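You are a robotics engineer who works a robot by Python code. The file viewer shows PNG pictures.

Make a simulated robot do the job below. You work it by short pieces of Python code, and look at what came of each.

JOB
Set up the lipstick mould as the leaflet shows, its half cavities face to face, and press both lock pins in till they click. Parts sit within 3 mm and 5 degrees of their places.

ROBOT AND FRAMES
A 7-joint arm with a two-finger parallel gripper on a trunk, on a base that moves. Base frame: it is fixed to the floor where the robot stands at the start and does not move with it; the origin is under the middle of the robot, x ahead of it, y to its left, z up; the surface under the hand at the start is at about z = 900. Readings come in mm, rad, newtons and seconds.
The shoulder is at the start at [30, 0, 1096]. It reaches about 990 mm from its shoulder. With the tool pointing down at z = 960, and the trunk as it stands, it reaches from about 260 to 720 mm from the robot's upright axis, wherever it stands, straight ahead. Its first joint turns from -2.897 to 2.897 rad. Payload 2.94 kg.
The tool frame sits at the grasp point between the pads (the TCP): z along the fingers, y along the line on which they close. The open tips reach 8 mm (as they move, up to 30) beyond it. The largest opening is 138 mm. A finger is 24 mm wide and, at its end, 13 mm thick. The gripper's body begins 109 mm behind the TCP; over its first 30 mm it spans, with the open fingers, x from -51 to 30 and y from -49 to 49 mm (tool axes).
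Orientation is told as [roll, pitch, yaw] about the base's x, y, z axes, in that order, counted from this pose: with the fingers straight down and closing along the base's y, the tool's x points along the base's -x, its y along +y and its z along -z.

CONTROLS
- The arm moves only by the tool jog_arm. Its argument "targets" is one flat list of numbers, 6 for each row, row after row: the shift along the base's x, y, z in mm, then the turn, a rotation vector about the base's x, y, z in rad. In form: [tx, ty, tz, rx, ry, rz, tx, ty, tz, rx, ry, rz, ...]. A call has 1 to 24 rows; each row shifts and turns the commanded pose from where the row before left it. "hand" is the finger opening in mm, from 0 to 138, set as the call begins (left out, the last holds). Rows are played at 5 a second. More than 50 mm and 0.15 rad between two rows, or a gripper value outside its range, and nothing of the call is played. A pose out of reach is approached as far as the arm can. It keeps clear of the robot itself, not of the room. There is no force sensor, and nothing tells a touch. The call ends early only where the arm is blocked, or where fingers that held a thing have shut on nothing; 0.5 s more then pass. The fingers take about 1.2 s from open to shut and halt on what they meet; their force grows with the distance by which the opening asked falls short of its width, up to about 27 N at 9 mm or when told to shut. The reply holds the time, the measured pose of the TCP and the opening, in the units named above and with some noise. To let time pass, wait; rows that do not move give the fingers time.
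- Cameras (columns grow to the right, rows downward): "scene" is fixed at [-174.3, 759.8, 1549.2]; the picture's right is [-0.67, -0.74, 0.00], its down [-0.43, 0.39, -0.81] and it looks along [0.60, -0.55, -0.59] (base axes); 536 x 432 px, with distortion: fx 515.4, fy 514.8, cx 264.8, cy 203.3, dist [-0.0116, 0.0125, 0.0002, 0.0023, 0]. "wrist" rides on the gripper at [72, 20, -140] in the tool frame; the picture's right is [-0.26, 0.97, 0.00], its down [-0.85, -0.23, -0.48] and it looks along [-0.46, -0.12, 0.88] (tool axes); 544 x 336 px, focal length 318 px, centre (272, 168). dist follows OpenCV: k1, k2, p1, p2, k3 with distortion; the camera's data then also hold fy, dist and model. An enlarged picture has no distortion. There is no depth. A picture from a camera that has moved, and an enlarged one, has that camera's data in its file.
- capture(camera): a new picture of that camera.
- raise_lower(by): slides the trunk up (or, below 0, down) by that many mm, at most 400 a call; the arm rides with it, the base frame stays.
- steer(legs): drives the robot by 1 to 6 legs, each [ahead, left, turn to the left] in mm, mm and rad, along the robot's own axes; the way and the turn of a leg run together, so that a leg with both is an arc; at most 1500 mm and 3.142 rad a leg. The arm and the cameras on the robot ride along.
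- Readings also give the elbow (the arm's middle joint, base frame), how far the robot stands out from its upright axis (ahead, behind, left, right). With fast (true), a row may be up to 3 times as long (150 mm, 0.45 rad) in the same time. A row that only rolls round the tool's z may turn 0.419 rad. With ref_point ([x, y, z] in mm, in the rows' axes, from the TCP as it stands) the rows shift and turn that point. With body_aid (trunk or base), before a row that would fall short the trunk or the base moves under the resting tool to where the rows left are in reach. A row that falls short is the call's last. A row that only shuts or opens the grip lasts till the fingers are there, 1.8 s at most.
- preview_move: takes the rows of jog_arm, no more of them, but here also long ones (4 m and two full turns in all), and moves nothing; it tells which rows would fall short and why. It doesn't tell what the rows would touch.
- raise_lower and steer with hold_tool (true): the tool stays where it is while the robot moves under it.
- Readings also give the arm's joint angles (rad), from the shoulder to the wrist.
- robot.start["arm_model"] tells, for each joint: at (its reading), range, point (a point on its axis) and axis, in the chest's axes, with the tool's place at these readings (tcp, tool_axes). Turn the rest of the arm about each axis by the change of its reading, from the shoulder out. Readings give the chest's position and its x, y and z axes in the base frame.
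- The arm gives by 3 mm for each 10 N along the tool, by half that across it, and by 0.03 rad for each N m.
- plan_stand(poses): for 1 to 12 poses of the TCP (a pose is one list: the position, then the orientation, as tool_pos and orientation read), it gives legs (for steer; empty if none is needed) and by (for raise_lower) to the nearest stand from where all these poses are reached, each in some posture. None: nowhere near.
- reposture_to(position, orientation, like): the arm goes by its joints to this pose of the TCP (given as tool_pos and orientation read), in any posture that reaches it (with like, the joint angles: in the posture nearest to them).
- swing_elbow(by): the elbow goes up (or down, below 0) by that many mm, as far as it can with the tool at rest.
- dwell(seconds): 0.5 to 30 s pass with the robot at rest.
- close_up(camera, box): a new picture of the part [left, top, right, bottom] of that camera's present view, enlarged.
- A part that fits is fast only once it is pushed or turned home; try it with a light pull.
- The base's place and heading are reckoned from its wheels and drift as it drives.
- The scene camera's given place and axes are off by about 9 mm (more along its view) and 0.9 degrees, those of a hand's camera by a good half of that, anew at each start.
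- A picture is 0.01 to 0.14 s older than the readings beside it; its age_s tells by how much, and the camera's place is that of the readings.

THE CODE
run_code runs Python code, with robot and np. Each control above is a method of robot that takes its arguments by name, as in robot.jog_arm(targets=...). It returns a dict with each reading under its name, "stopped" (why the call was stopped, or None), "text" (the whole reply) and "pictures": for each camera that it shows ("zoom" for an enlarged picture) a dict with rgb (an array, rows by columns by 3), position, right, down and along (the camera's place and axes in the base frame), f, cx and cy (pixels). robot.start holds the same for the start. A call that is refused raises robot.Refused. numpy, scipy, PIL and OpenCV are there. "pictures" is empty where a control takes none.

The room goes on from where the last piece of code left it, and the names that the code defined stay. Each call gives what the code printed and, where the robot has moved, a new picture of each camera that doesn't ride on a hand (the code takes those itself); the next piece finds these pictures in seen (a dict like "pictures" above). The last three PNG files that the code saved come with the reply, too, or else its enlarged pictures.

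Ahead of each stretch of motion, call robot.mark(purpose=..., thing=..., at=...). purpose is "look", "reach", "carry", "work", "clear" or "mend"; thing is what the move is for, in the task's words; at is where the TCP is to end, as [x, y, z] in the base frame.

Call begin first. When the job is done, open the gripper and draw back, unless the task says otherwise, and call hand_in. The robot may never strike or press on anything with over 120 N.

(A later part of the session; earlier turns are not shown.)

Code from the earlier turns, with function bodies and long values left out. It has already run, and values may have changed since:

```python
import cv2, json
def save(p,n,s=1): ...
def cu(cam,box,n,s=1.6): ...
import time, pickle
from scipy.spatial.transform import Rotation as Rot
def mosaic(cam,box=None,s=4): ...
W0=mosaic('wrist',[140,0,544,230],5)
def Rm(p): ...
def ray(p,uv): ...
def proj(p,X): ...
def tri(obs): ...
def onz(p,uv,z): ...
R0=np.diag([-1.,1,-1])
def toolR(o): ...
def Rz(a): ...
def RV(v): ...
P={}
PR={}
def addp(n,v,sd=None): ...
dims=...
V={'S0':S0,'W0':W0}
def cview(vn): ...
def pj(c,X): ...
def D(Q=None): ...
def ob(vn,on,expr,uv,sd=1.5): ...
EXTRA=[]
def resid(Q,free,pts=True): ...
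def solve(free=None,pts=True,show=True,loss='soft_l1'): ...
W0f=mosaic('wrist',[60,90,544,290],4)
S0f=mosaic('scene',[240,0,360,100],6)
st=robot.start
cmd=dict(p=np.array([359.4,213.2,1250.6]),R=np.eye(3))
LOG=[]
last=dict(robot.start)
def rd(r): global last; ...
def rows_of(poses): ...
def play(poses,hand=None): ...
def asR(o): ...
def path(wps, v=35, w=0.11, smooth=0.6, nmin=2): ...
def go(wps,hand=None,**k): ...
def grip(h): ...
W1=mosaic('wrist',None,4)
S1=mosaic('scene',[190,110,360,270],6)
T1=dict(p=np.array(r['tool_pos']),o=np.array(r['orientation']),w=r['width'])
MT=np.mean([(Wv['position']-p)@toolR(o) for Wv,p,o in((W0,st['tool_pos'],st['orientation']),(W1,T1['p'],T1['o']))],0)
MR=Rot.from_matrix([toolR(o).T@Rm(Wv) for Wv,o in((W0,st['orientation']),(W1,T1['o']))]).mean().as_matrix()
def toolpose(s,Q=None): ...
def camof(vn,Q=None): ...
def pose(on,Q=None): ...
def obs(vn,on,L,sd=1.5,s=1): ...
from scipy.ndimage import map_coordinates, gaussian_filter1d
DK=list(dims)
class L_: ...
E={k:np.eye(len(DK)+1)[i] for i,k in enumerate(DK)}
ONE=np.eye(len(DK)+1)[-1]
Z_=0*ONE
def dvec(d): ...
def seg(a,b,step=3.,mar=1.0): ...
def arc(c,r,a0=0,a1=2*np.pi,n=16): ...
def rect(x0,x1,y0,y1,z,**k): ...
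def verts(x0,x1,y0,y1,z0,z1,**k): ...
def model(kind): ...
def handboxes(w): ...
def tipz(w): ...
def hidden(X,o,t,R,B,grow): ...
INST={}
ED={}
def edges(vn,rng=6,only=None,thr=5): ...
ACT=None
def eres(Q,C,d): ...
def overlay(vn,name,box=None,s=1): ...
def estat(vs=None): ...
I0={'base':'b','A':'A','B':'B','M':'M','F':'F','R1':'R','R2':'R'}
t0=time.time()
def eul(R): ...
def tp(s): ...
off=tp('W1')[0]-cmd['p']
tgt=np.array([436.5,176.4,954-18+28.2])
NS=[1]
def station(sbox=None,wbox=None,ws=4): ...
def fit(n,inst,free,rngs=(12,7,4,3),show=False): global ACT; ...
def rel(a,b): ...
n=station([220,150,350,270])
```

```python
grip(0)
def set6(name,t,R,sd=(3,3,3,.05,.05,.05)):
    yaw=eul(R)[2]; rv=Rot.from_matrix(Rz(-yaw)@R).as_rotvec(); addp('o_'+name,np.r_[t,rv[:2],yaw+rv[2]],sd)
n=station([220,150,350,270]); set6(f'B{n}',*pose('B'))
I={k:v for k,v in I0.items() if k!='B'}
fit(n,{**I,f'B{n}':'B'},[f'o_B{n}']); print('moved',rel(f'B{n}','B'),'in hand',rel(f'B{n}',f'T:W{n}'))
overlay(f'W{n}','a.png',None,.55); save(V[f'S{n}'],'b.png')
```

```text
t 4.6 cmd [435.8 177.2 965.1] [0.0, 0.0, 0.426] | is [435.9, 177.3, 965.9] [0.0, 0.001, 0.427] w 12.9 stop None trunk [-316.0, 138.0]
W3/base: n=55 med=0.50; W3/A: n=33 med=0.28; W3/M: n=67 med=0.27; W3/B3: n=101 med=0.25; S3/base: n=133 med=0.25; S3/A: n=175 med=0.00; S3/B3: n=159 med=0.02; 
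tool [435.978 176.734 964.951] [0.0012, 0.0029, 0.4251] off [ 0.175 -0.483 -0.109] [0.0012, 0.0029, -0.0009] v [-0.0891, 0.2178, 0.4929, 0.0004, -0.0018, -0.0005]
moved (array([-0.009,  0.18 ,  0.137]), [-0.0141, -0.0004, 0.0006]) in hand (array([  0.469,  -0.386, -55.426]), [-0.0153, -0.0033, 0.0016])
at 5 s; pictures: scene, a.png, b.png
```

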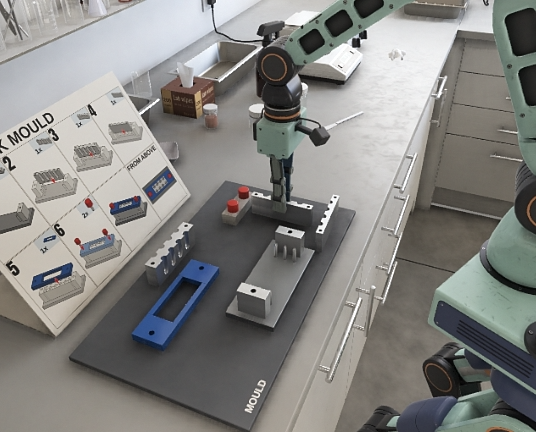

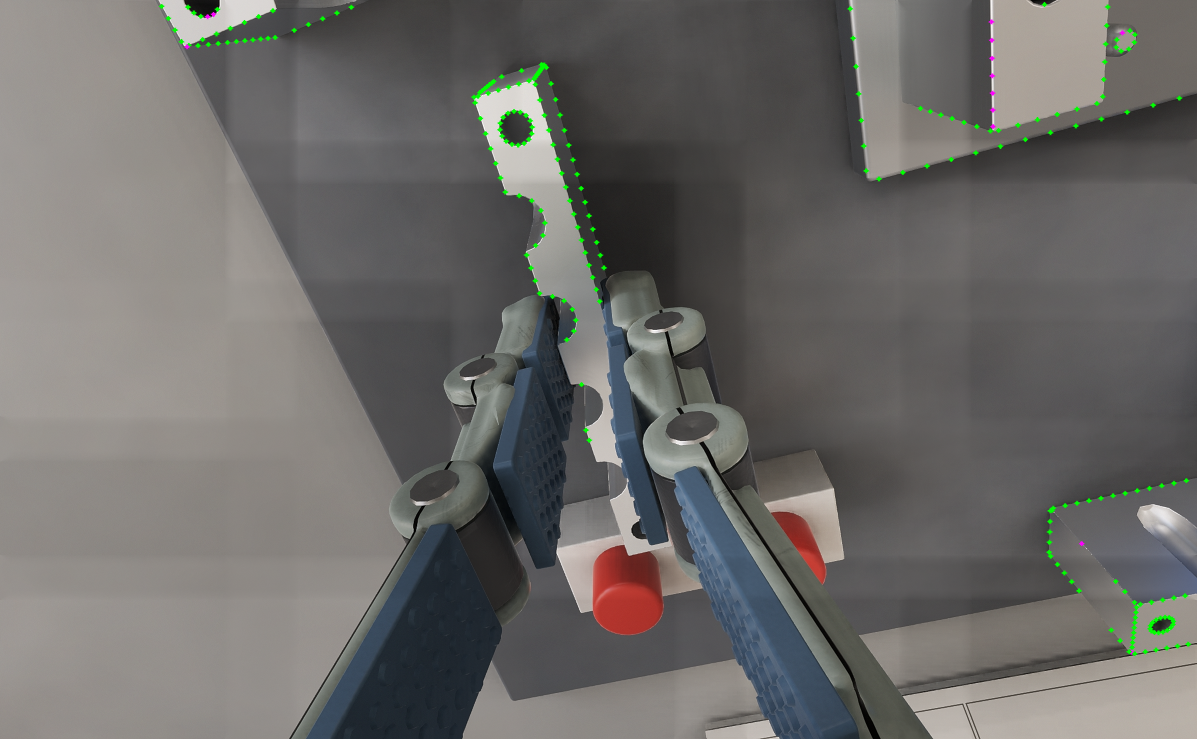

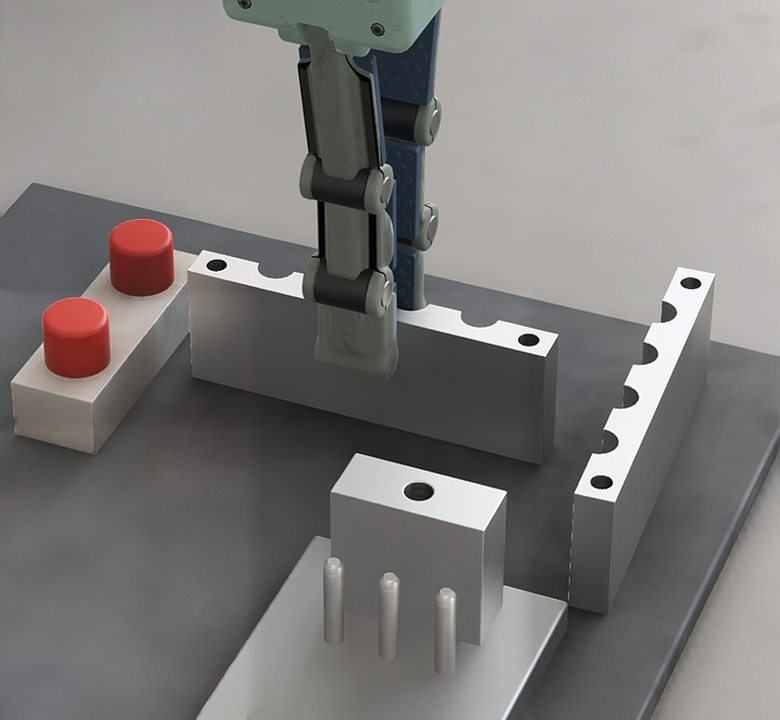

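```python
def inbase(x,y,z,b='base'):
    t,R=pose(b); return t+R@np.array([x,y,z],float)
def handrel(on,n):
    t,R=toolpose(f'W{n}'); a,Ra=pose(on); return (a-t)@R,R.T@Ra
def predict(name,n,h):
    t,R=toolpose(f'W{n}'); set6(name,t+R@h[0],R@h[1])
H=handrel('B3',3); yb=P['o_base'][2]
tg=inbase(-.4,17.65+.2,41.5+6+55.4)
robot.mark(purpose='carry',thing='first side plate onto the rear dowels',at=inbase(0,17.65,11.5+55.4).tolist())
p=cmd['p']
go([([p[0],p[1],1030],None),([p[0]-10,p[1]+14,1046],0.33),([tg[0],tg[1],1046],yb),(tg,yb)],v=24,w=.14,smooth=1.0)
n=station([215,190,325,335]); predict(f'B{n}',n,H)
fit(n,{**I,f'B{n}':'B'},[f'o_B{n}'],rngs=(16,12,7,4,3)); print('in base',rel(f'B{n}','base'),'in hand',rel(f'B{n}',f'T:W{n}'))
overlay(f'W{n}','a.png',None,.7); overlay(f'S{n}','b.png',None,1.3)
```

```text
t 5.9 cmd [ 328.1  323.1 1012.3] [0.0, 0.0, -1.1431] | is [429.7, 186.4, 1035.9] [0.001, -0.006, 0.356] w 0.0 stop stopped in row 5: the held thing left the tool; the commanded pose is now the measured one trunk [-316.0, 138.0]
t: 5.9
tool_pos: [429.7, 186.4, 1035.9]
orientation: [0.001, -0.006, 0.356]
width: 0.0
joint angles: [-0.461, 0.223, -0.03, 1.826, 0.007, 1.087, 0.073]
elbow: [133.2, 47.4, 1437.1]
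joints allow a turn about the tool's z of: [2.967, -3.142]
trunk travel left (down, up): [-316.0, 138.0]
robot x, y, heading: [-3.4, -0.4, -0.005]
stands out: [483.0, 283.0, 290.0, 283.0]
chest position: [0.3, -0.7, 1095.8]
chest axes: [[1.0, 0.0, -0.0001], [0.0, 1.0, 0.0], [0.0001, 0.0, 1.0]]
stopped in row 5: the held thing left the tool; the commanded pose is now the measured one
Traceback (most recent call last):
  File "code13", line 12, in <module>
    go([([p[0],p[1],1030],None),([p[0]-10,p[1]+14,1046],0.33),([tg[0],tg[1],1046],yb),(tg,yb)],v=24,w=.14,smooth=1.0)
    ~~^^^^^^^^^^^^^^^^^^^^^^^^^^^^^^^^^^^^^^^^^^^^^^^^^^^^^^^^^^^^^^^^^^^^^^^^^^^^^^^^^^^^^^^^^^^^^^^^^^^^^^^^^^^^^^^
  File "code8", line 33, in go
    def go(wps,hand=None,**k): return play(path(wps,**k),hand)
                                      ~~~~^^^^^^^^^^^^^^^^^^^^
  File "code8", line 19, in play
    if r['stopped']: print(r['text']); raise RuntimeError('stopped')
                                       ^^^^^^^^^^^^^^^^^^^^^^^^^^^^^
RuntimeError: stopped
at 6 s; pictures: scene
```

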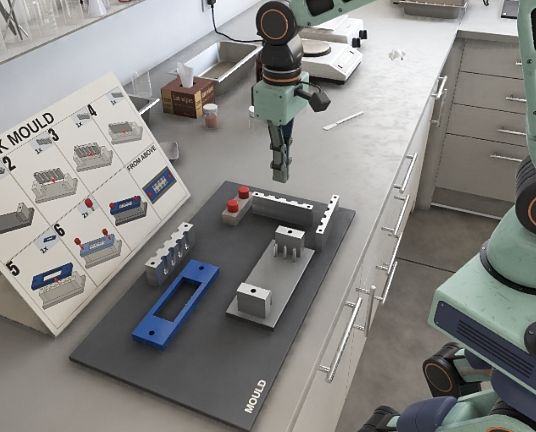

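```python
def sync():
    cmd['p']=np.array(last['tool_pos'],float); cmd['R']=Rot.from_euler('xyz',last['orientation']).as_matrix()
sync()
n=station([210,120,350,270]); set6(f'B{n}',*pose('B'))
fit(n,{**I,f'B{n}':'B'},[f'o_B{n}'],rngs=(20,16,12,7,4,3)); print('moved',rel(f'B{n}','B'))
overlay(f'W{n}','a.png',None,.7); save(V[f'S{n}'],'b.png',1.3)
save(V['W3']['rgb'][400:1200,650:1500],'c.png',1.4)
```

```text
W4/base: n=58 med=0.48; W4/A: n=53 med=0.27; W4/M: n=112 med=0.25; W4/F: n=46 med=0.25; W4/B4: n=106 med=0.22; S4/base: n=133 med=0.25; S4/A: n=175 med=0.00; S4/F: n=5 med=0.25; S4/B4: n=187 med=0.01; 
tool [ 429.535  185.492 1036.061] [-0.0001, -0.0041, 0.3545] off [-0.165 -0.908  0.161] [-0.0011, 0.0019, -0.0015] v [0.4198, 1.2311, 0.6318, 0.0, -0.0003, -0.0003]
moved (array([-0.548,  0.209,  0.015]), [0.0034, -0.0002, -0.0026])
at 6 s; pictures: a.png, b.png, c.png
```

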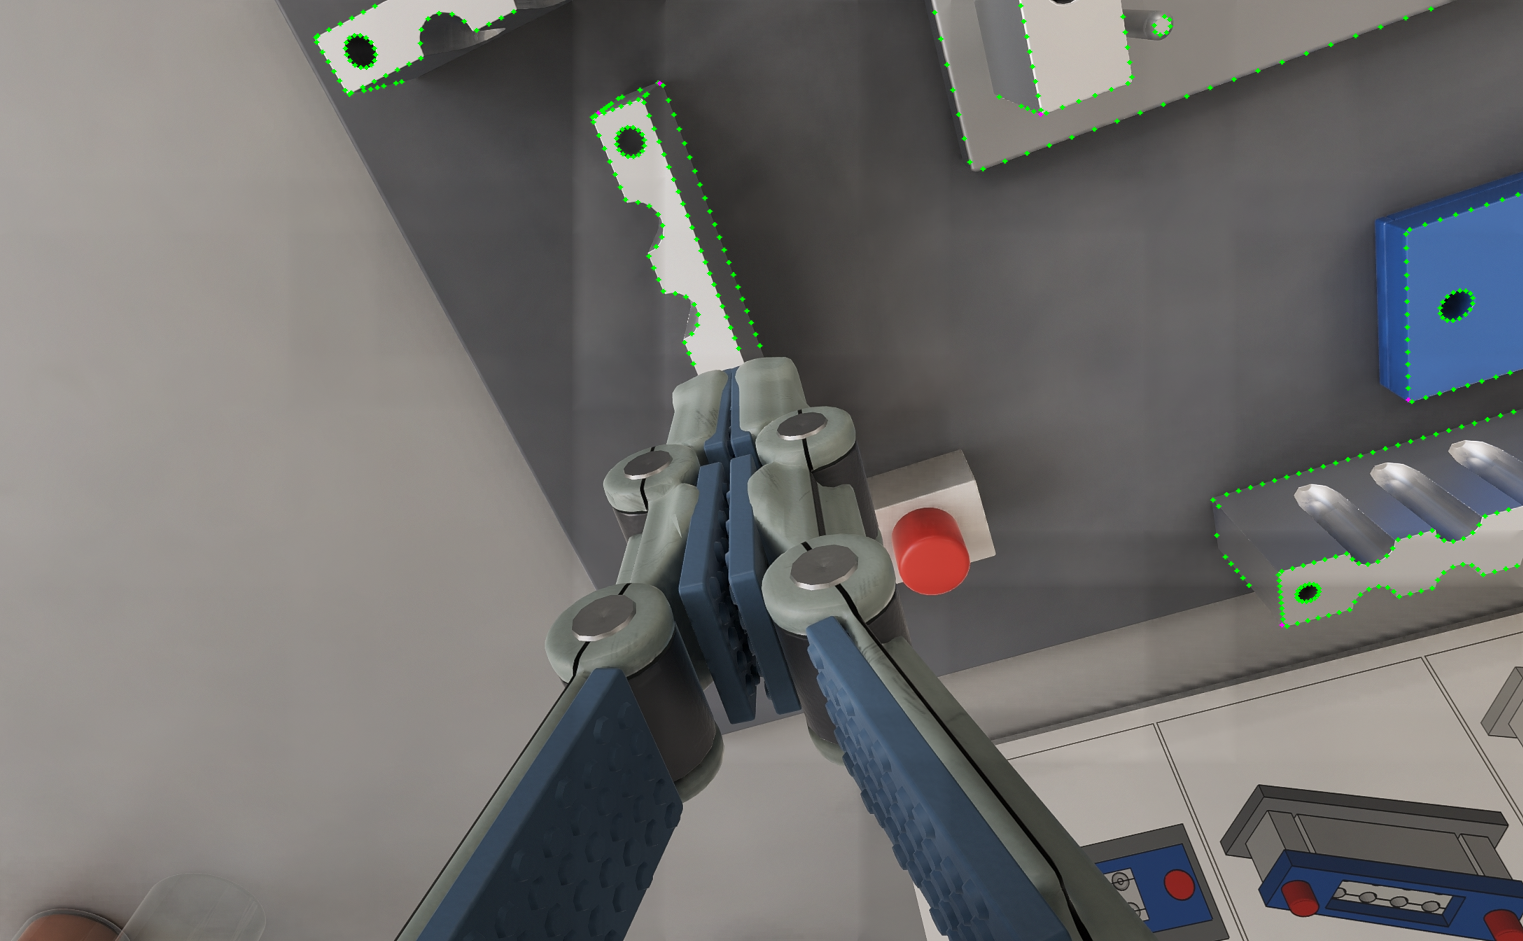

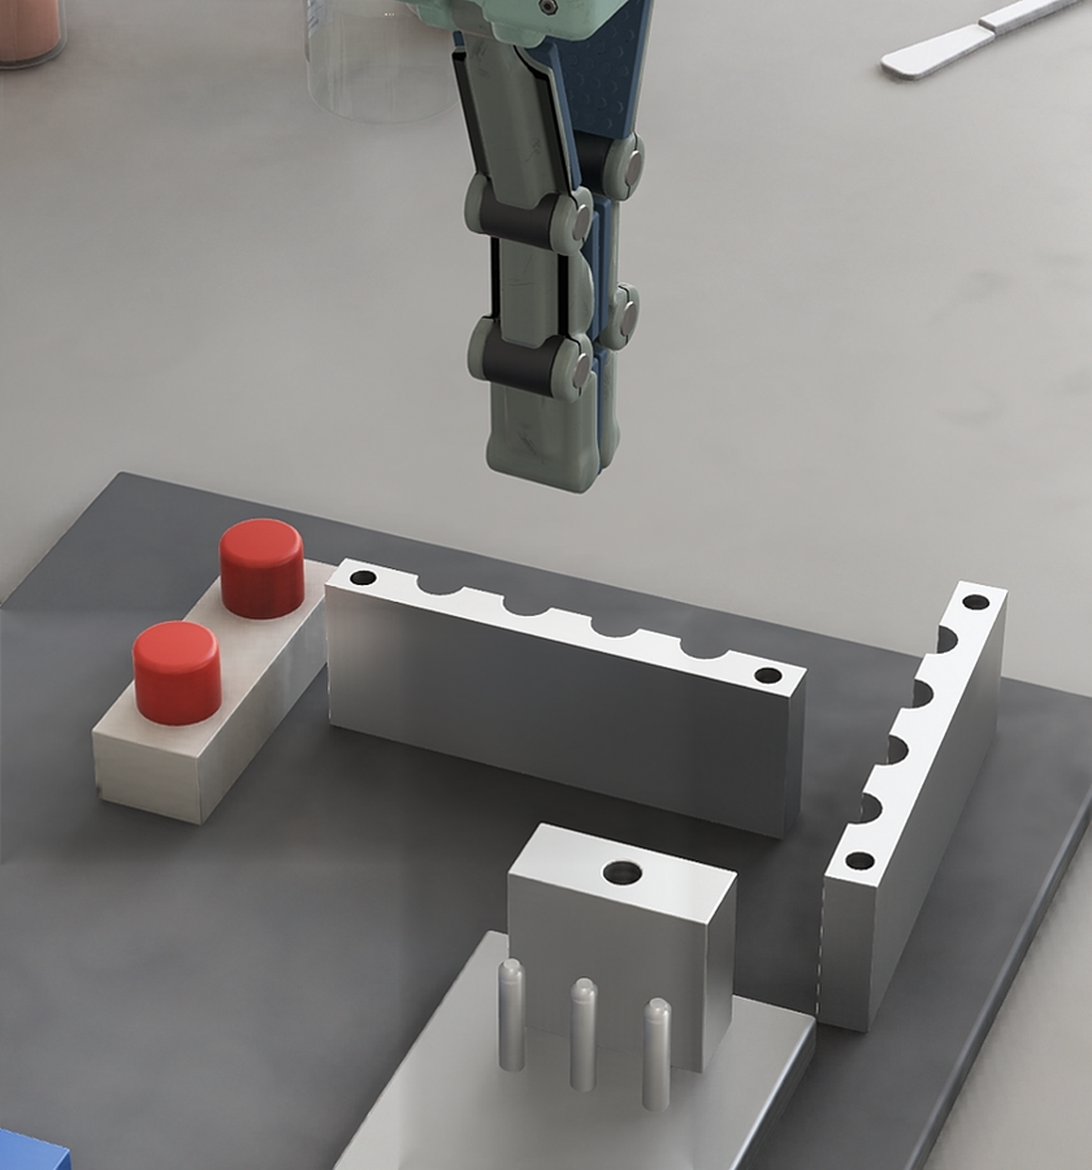

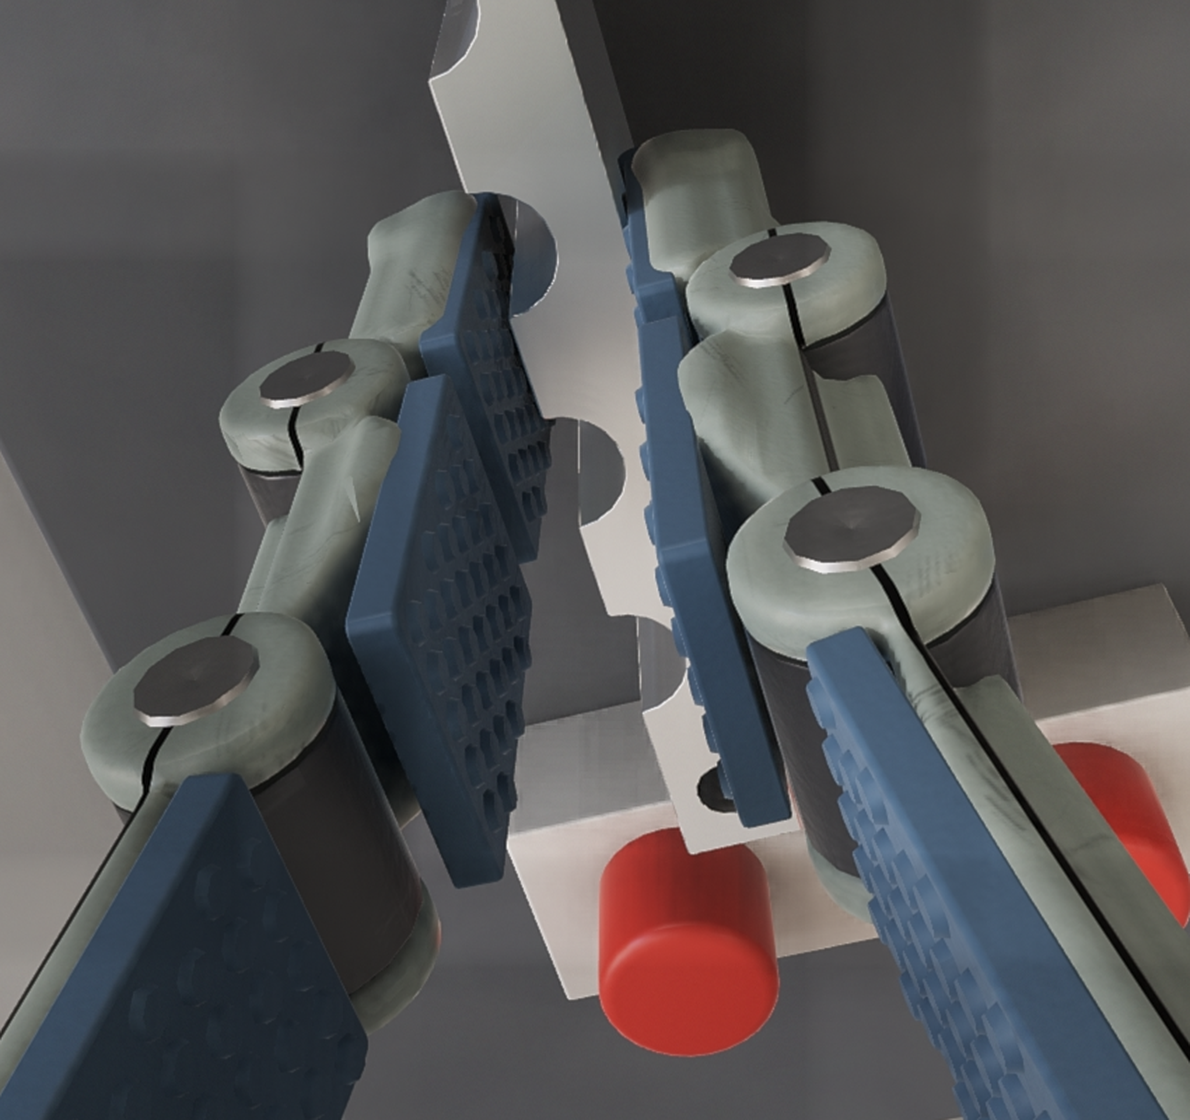

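```python
t,R=pose('B4'); addp('o_Bb',[t[0],t[1],P['o_B4'][5]]); I0b={**I,'Bb':'B'}
for v in('W4','S4'):
    INST[v]=(I0b,INST[v][1]); ED.pop((v,'B4'),None); edges(v,3)
tgt=np.array([t[0],t[1]+.3,954-22+28.2])
robot.mark(purpose='mend',thing='first side plate, gripped anew after it slipped',at=tgt.tolist())
go([(tgt+[0,0,40],P['o_Bb'][2]),(tgt,None)],hand=32,v=12,smooth=1.0)
grip(0)
rd(robot.dwell(seconds=0.8))
n=station([220,150,350,270]); set6(f'B{n}',*pose('Bb'))
fit(n,{**I,f'B{n}':'B'},[f'o_B{n}']); print('moved',rel(f'B{n}','Bb'),'in hand',rel(f'B{n}',f'T:W{n}'))
save(V[f'W{n}']['rgb'][400:1200,650:1500],'c.png',1.2)
```

```text
t 8.0 cmd [435.9 176.7 960.2] [0.0, 0.0, 0.4236] | is [435.9, 175.7, 960.6] [0.003, -0.002, 0.42] w 32.1 stop None trunk [-316.0, 138.0]
t 8.8 cmd [435.9 176.7 960.2] [0.0, 0.0, 0.4236] | is [435.7, 175.8, 960.5] [0.002, -0.002, 0.419] w 12.9 stop None trunk [-316.0, 138.0]
t 9.6 cmd [435.9 176.7 960.2] [0.0, 0.0, 0.4236] | is [435.6, 175.7, 960.5] [0.001, -0.001, 0.419] w 12.9 stop None trunk [-316.0, 138.0]
W5/base: n=21 med=0.25; W5/A: n=11 med=0.46; W5/M: n=19 med=0.71; W5/B5: n=13 med=0.32; S5/base: n=133 med=0.25; S5/A: n=176 med=0.00; S5/B5: n=155 med=0.23; 
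tool [436.609 173.515 960.879] [0.0014, -0.0011, 0.4204] off [ 0.722 -3.159  0.679] [0.0014, -0.0011, -0.0031] v [-0.3828, -0.2914, 0.1442, -0.0006, -0.0008, -0.002]
moved (array([-0.259,  0.404,  0.374]), [0.0192, 0.0037, -0.0062]) in hand (array([  0.192,   3.238, -51.123]), [0.0178, 0.0048, -0.0031])
at 10 s; pictures: scene, c.png
```

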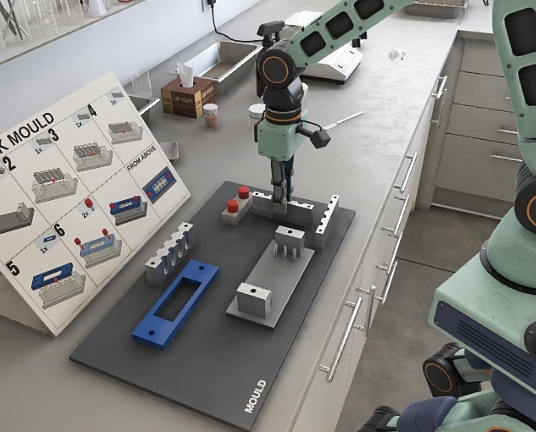

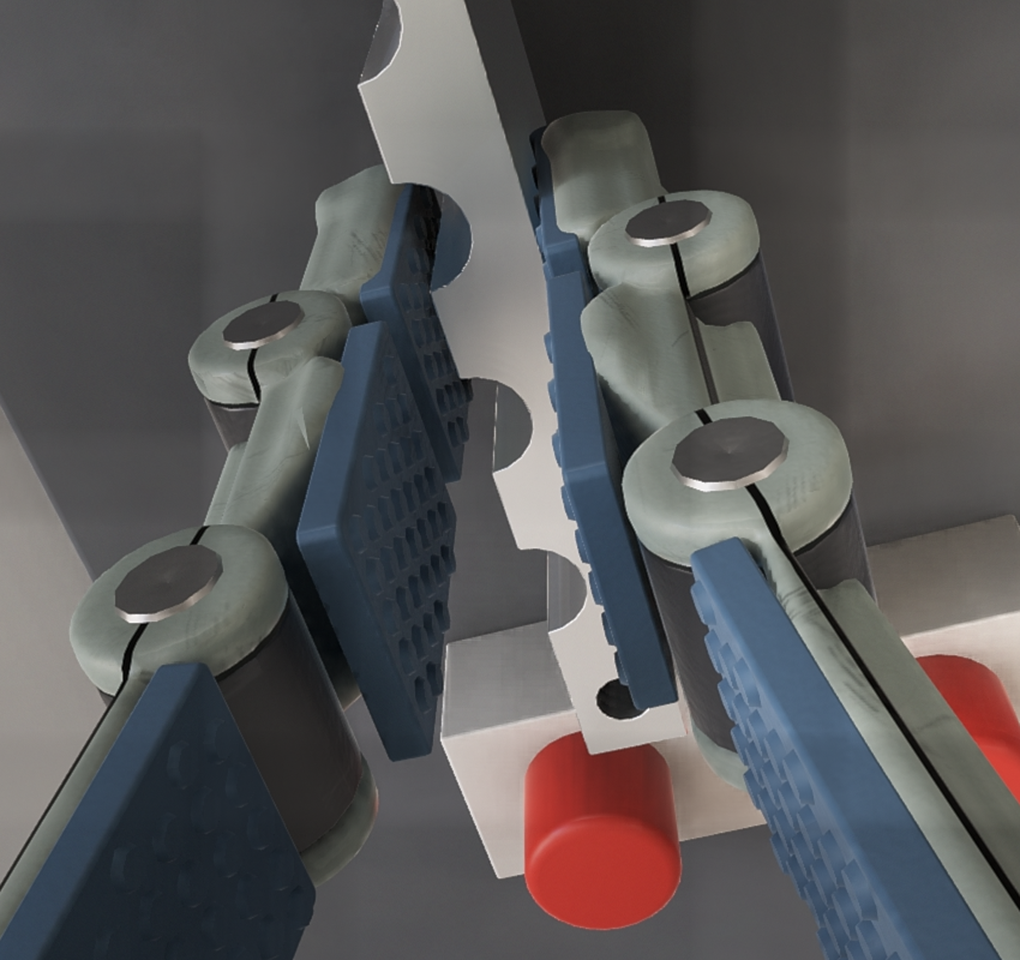

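```python
def tfrom(p):
    R=Rm(p)@MR.T; return p['position']-R@MT,np.round(eul(R@R0),4).tolist()
for i in range(3):
    p=robot.capture(camera='wrist')['pictures']['wrist']; print('cap',tfrom(p))
    p=robot.close_up(camera='wrist',box=[200,100,336,184])['pictures']['zoom']; print('zoom',tfrom(p))
for k in range(1,6): print(k,tfrom(V[f'W{k}']))
for l in LOG: print(l[2:])
def intool(vn,uv,x):
    t,R=toolpose(V[vn]['st']); o,d=ray(cview(vn),uv); o=(o-t)@R; d=d@R; return o+d*(x-o[0])/d[0]
hx=P['hx'][0]
print('w40',[intool('W1',q,hx).round(2) for q in[(760,690),(648,906),(1327,548),(1419,727)]])
print('W3',[intool('W3',np.array(q)/1.4+[650,400],hx).round(2) for q in[(306,376),(195,677),(779,257),(852,524)]])
print('W5',[intool('W5',np.array(q)/1.2+[650,400],hx).round(2) for q in[(263,322),(168,580),(668,220),(730,449)]])
print('W4',[intool('W4',np.array(q)/.7,hx).round(2) for q in[(648,462),(603,616),(802,425),(824,565)]])
```

```text
cap (array([436.141, 173.626, 961.023]), [0.0008, -0.0003, 0.4184])
zoom (array([436.141, 173.626, 961.023]), [0.0008, -0.0003, 0.4184])
cap (array([436.141, 173.626, 961.023]), [0.0008, -0.0003, 0.4184])
zoom (array([436.141, 173.626, 961.023]), [0.0008, -0.0003, 0.4184])
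cap (array([436.141, 173.626, 961.023]), [0.0008, -0.0003, 0.4184])
zoom (array([436.141, 173.626, 961.023]), [0.0008, -0.0003, 0.4184])
1 (array([ 441.38 ,  173.143, 1004.637]), [0.0016, 0.0062, 0.4263])
2 (array([436.005, 176.486, 965.551]), [0.0014, 0.0047, 0.4248])
3 (array([435.989, 176.499, 965.444]), [0.0016, 0.0047, 0.4246])
4 (array([ 430.354,  184.482, 1036.694]), [-0.0001, -0.0038, 0.3542])
5 (array([436.141, 173.626, 961.023]), [0.0008, -0.0003, 0.4184])
([442.3, 173.4, 1004.8], [0.001, 0.005, 0.426], 40.0)
([435.9, 177.2, 966.0], [0.0, 0.001, 0.427], 40.0)
([435.9, 177.3, 965.9], [0.0, 0.001, 0.427], 12.9)
([429.7, 186.4, 1035.9], [0.001, -0.006, 0.356], 0.0)
([435.9, 175.7, 960.6], [0.003, -0.002, 0.42], 32.1)
([435.7, 175.8, 960.5], [0.002, -0.002, 0.419], 12.9)
([435.6, 175.7, 960.5], [0.001, -0.001, 0.419], 12.9)
w40 [array([ 13.45, -33.93,  -7.22]), array([ 13.45, -35.06, -47.43]), array([13.45, 34.12, -7.35]), array([ 13.45,  35.09, -47.37])]
W3 [array([ 13.45, -20.02,  -8.82]), array([ 13.45, -21.01, -49.05]), array([13.45, 20.18, -8.75]), array([ 13.45,  21.18, -48.89])]
W5 [array([ 13.45, -19.96,  -8.8 ]), array([ 13.45, -20.95, -49.04]), array([13.45, 20.21, -8.7 ]), array([ 13.45,  21.16, -48.87])]
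W4 [array([ 13.45, -12.85, -10.36]), array([ 13.45, -13.94, -51.03]), array([ 13.45,  13.05, -10.92]), array([ 13.45,  14.  , -50.96])]
at 10 s; pictures: 231_zoom.png, 233_zoom.png, 235_zoom.png
```

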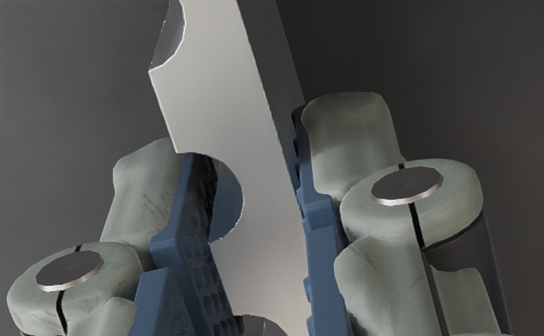

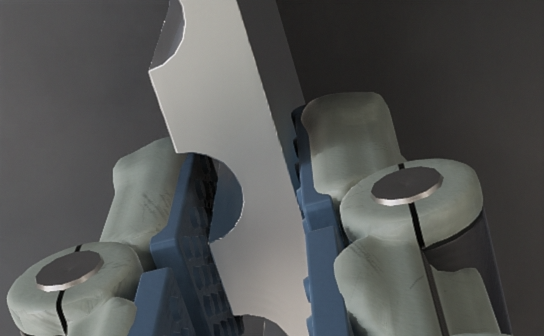

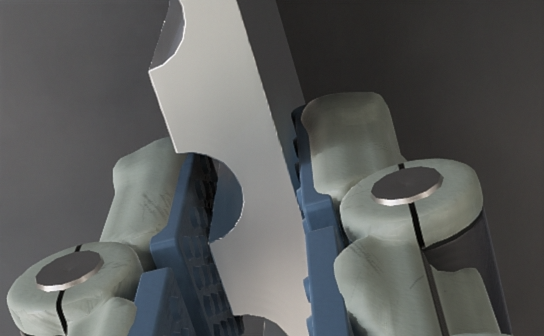

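```python
def rebase(vn,p,o,wt=.8):
    w=V[vn]; w.setdefault('raw',{k:w[k] for k in('position','right','down','along')})
    R1=Rm(w['raw'])@MR.T; t1=w['raw']['position']-R1@MT
    R=Rot.from_matrix([toolR(o),R1]).mean().as_matrix(); t=wt*np.array(p)+(1-wt)*t1
    C=R@MR; w.update(position=t+R@MT,right=C[:,0],down=C[:,1],along=C[:,2]); 
    if 'v_'+vn in P: P['v_'+vn][:]=0
_st=station
def station(*a,**k):
    n=_st(*a,**k); rebase(f'W{n}',last['tool_pos'],last['orientation']); return n
rebase('W5',last['tool_pos'],last['orientation']); set6('B5',*pose('Bb'))
RG=(24,16,12,7,4,3)
fit(5,{**I,'B5':'B'},['o_B5'],RG); print('moved',rel('B5','Bb'),'in hand',rel('B5','T:W5'))
robot.mark(purpose='carry',thing='first side plate onto the rear dowels',at=inbase(0,17.65,11.5+51).tolist())
go([(cmd['p']+[0,0,7],None)],v=2)
n=station([220,150,350,270]); set6(f'B{n}',pose('B5')[0]+[0,0,3],pose('B5')[1])
fit(n,{**I,f'B{n}':'B'},[f'o_B{n}'],RG); print('moved',rel(f'B{n}','Bb'),'in hand',rel(f'B{n}',f'T:W{n}'))
overlay(f'W{n}','a.png',None,.55); overlay(f'S{n}','b.png',None,1.2)
```

```text
W5/base: n=57 med=0.58; W5/A: n=34 med=0.35; W5/M: n=57 med=0.33; W5/B5: n=102 med=0.27; S5/base: n=133 med=0.25; S5/A: n=176 med=0.00; S5/B5: n=154 med=0.04; 
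tool [435.542 175.642 960.678] [0.0005, -0.0015, 0.4184] off [-0.345 -1.033  0.478] [0.0005, -0.0015, -0.0052] v [0.0065, 0.3931, -0.0732, 0.0004, -0.0008, 0.0003]
moved (array([-0.157, -0.036,  0.165]), [0.0157, -0.0002, -0.0002]) in hand (array([  0.382,   0.469, -51.128]), [0.0152, 0.0012, 0.005])
t 11.1 cmd [435.9 176.7 967.2] [0.0, 0.0, 0.4236] | is [437.1, 175.6, 967.4] [0.001, -0.001, 0.419] w 12.9 stop None trunk [-316.0, 138.0]
W6/base: n=55 med=0.51; W6/A: n=32 med=0.37; W6/M: n=64 med=0.50; W6/B6: n=91 med=0.25; S6/base: n=134 med=0.25; S6/A: n=175 med=0.00; S6/B6: n=124 med=0.01; 
tool [435.907 175.573 966.467] [0.0, -0.0012, 0.4184] off [ 0.02  -1.102 -0.733] [0.0, -0.0012, -0.0052] v [0.9123, 0.4773, 0.7692, 0.0008, -0.0002, -0.0005]
moved (array([ 0.123, -0.463,  5.772]), [0.0117, 0.0005, -0.0006]) in hand (array([  0.371,   0.276, -51.31 ]), [0.0117, 0.0018, 0.0046])
at 11 s; pictures: scene, a.png, b.png
```

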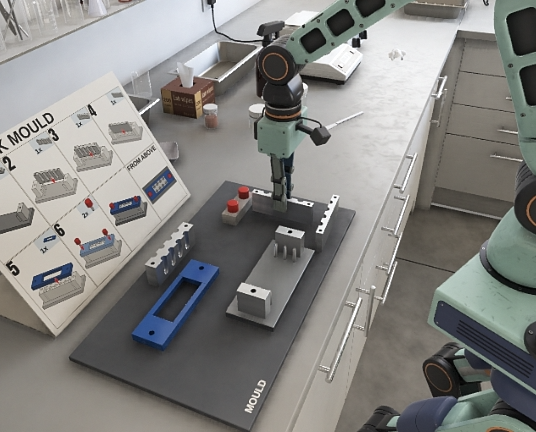

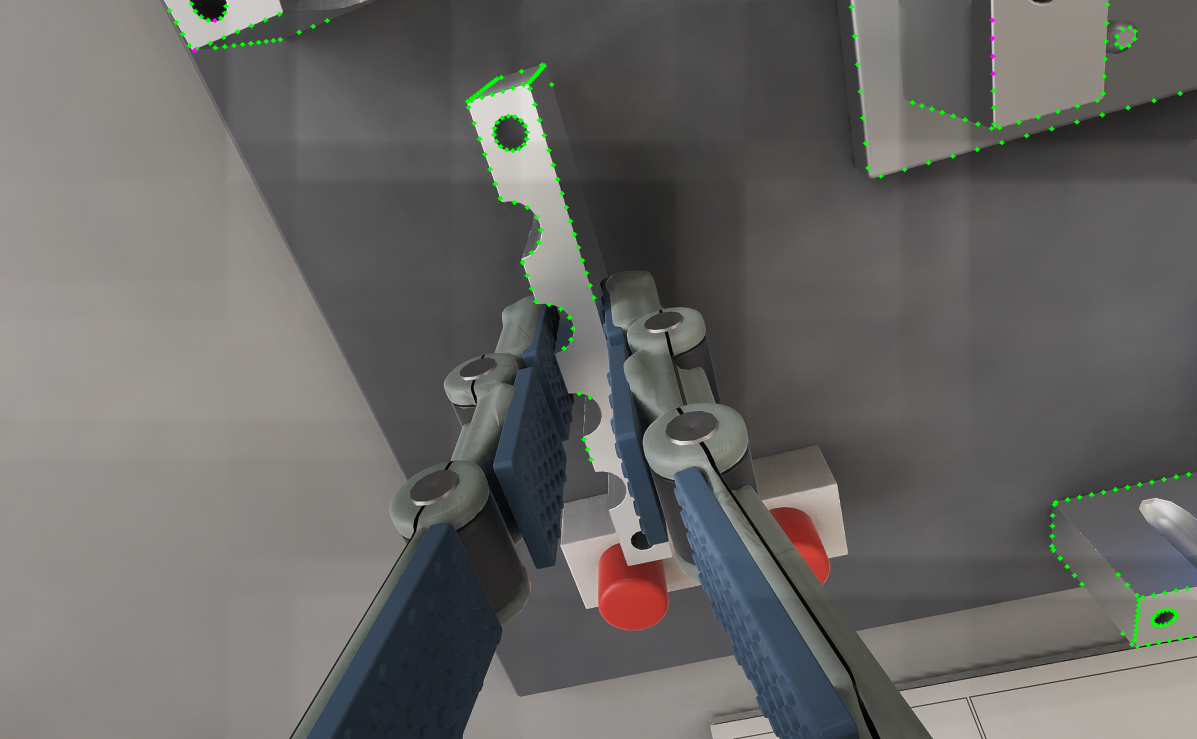

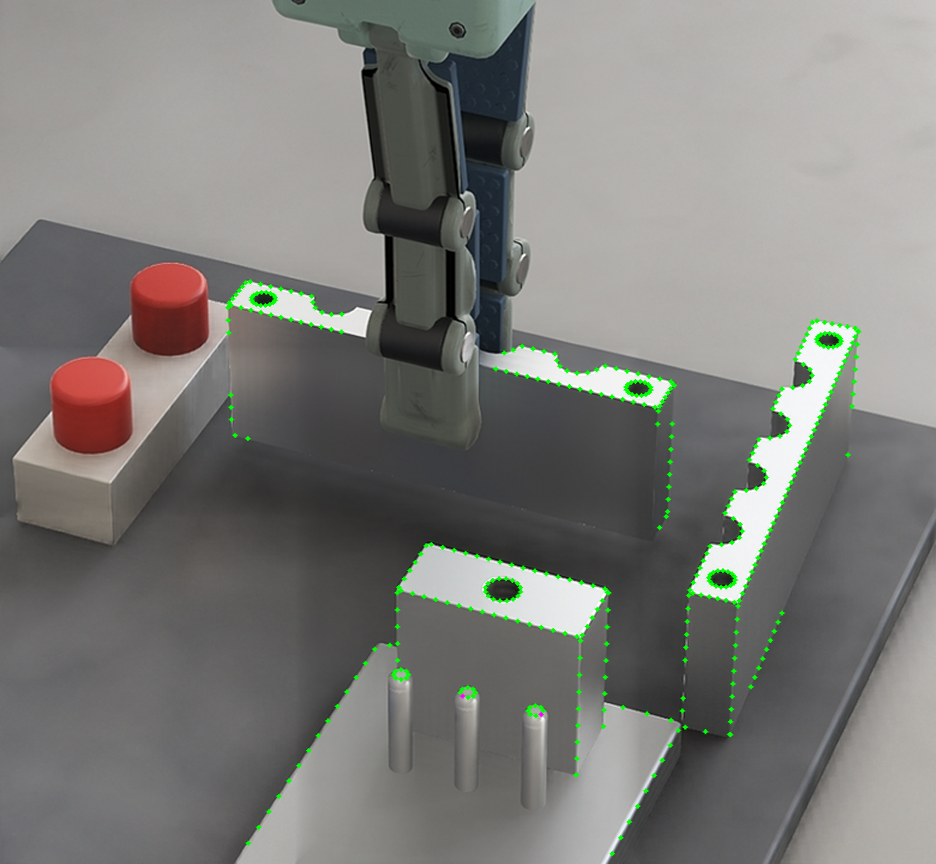

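```python
H=handrel('B6',6)
rd(robot.dwell(seconds=1.5))
n=station([220,150,350,270]); predict(f'B{n}',n,H)
fit(n,{**I,f'B{n}':'B'},[f'o_B{n}'],RG); print('moved',rel(f'B{n}','Bb'),'in hand',rel(f'B{n}',f'T:W{n}'))
```

```text
t 12.6 cmd [435.9 176.7 967.2] [0.0, 0.0, 0.4236] | is [437.1, 175.6, 967.5] [0.001, -0.001, 0.419] w 12.9 stop None trunk [-316.0, 138.0]
W7/base: n=54 med=0.52; W7/A: n=33 med=0.30; W7/M: n=66 med=0.48; W7/B7: n=88 med=0.26; S7/base: n=133 med=0.25; S7/A: n=177 med=0.00; S7/B7: n=123 med=0.01; 
tool [435.939 175.596 966.66 ] [-0.0001, -0.0013, 0.4184] off [ 0.052 -1.078 -0.54 ] [-0.0001, -0.0013, -0.0052] v [0.8751, 0.4848, 0.6771, 0.0009, -0.0002, -0.0005]
moved (array([ 0.179, -0.424,  6.157]), [0.0115, -0.0002, -0.0004]) in hand (array([  0.383,   0.314, -51.118]), [0.0116, 0.0011, 0.0048])
at 13 s; pictures: scene, 294_zoom.png, 295_zoom.png, 296_zoom.png
```

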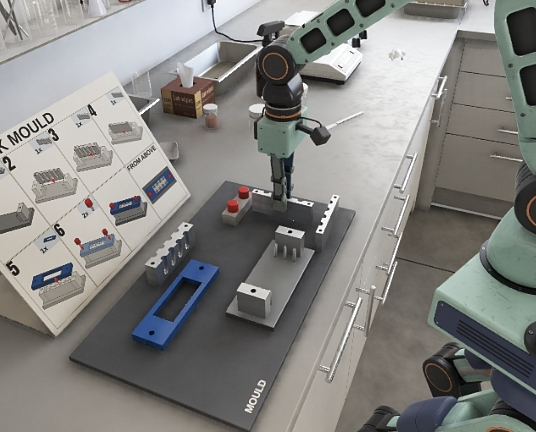

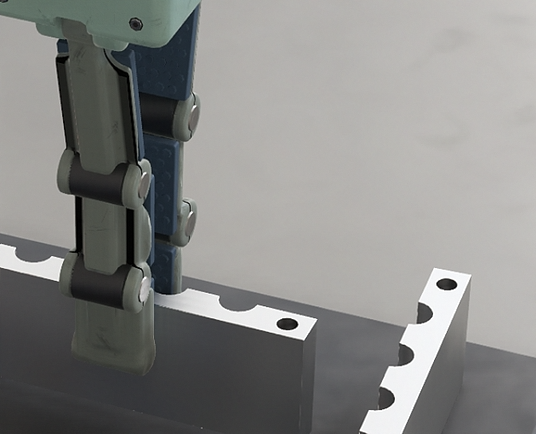

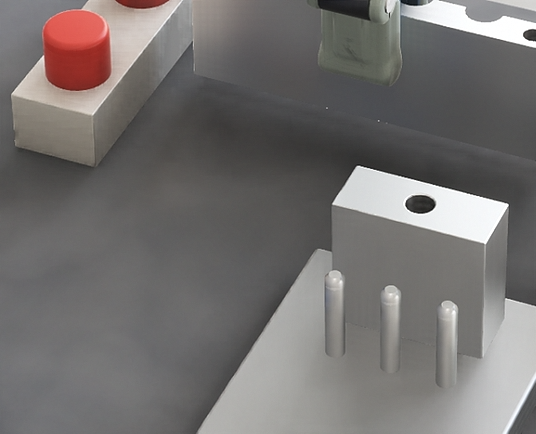

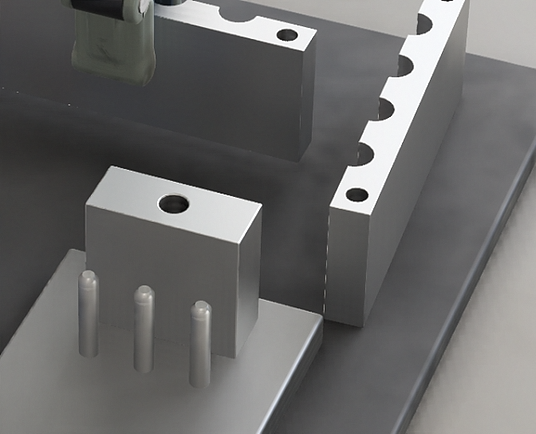

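```python
H=handrel('B7',7)
tg=inbase(-.4,17.65-.3,41.5+6+51.2)
p=cmd['p']
ps=path([([p[0],p[1],1044],None),([tg[0],tg[1],1044],yb-.004),(tg,None)],v=16,w=.135,smooth=2.0); print(len(ps))
play(ps)
n=station([215,190,325,335]); predict(f'B{n}',n,H)
fit(n,{**I,f'B{n}':'B'},[f'o_B{n}'],RG); print('in base',rel(f'B{n}','base'),'in hand',rel(f'B{n}',f'T:W{n}'))
overlay(f'W{n}','a.png',None,.7); overlay(f'S{n}','b.png',None,1.3)
```

```text
23
t 17.4 cmd [ 327.7  322.9 1008.1] [0.0, 0.0, -1.1471] | is [327.2, 322.2, 1008.1] [-0.001, -0.001, -1.143] w 12.9 stop None trunk [-316.0, 138.0]
W8/base: n=90 med=0.24; W8/A: n=11 med=0.01; W8/M: n=53 med=0.25; W8/F: n=48 med=0.25; W8/B8: n=94 med=0.28; S8/base: n=225 med=0.25; S8/A: n=63 med=0.25; S8/F: n=5 med=0.00; S8/B8: n=94 med=0.01; 
tool [ 326.428  321.572 1007.617] [-0.0013, -0.002, -1.1457] off [-1.225 -1.306 -0.469] [-0.0013, -0.002, 0.0014] v [-0.0583, -0.8033, 0.5495, 0.0005, -0.0016, 0.0011]
in base (array([ 0.623, 16.004, 47.191]), [0.0105, 0.0027, 0.0019]) in hand (array([  0.238,   0.378, -51.04 ]), [0.0119, 0.0047, 0.0045])
at 17 s; pictures: scene, a.png, b.png
```

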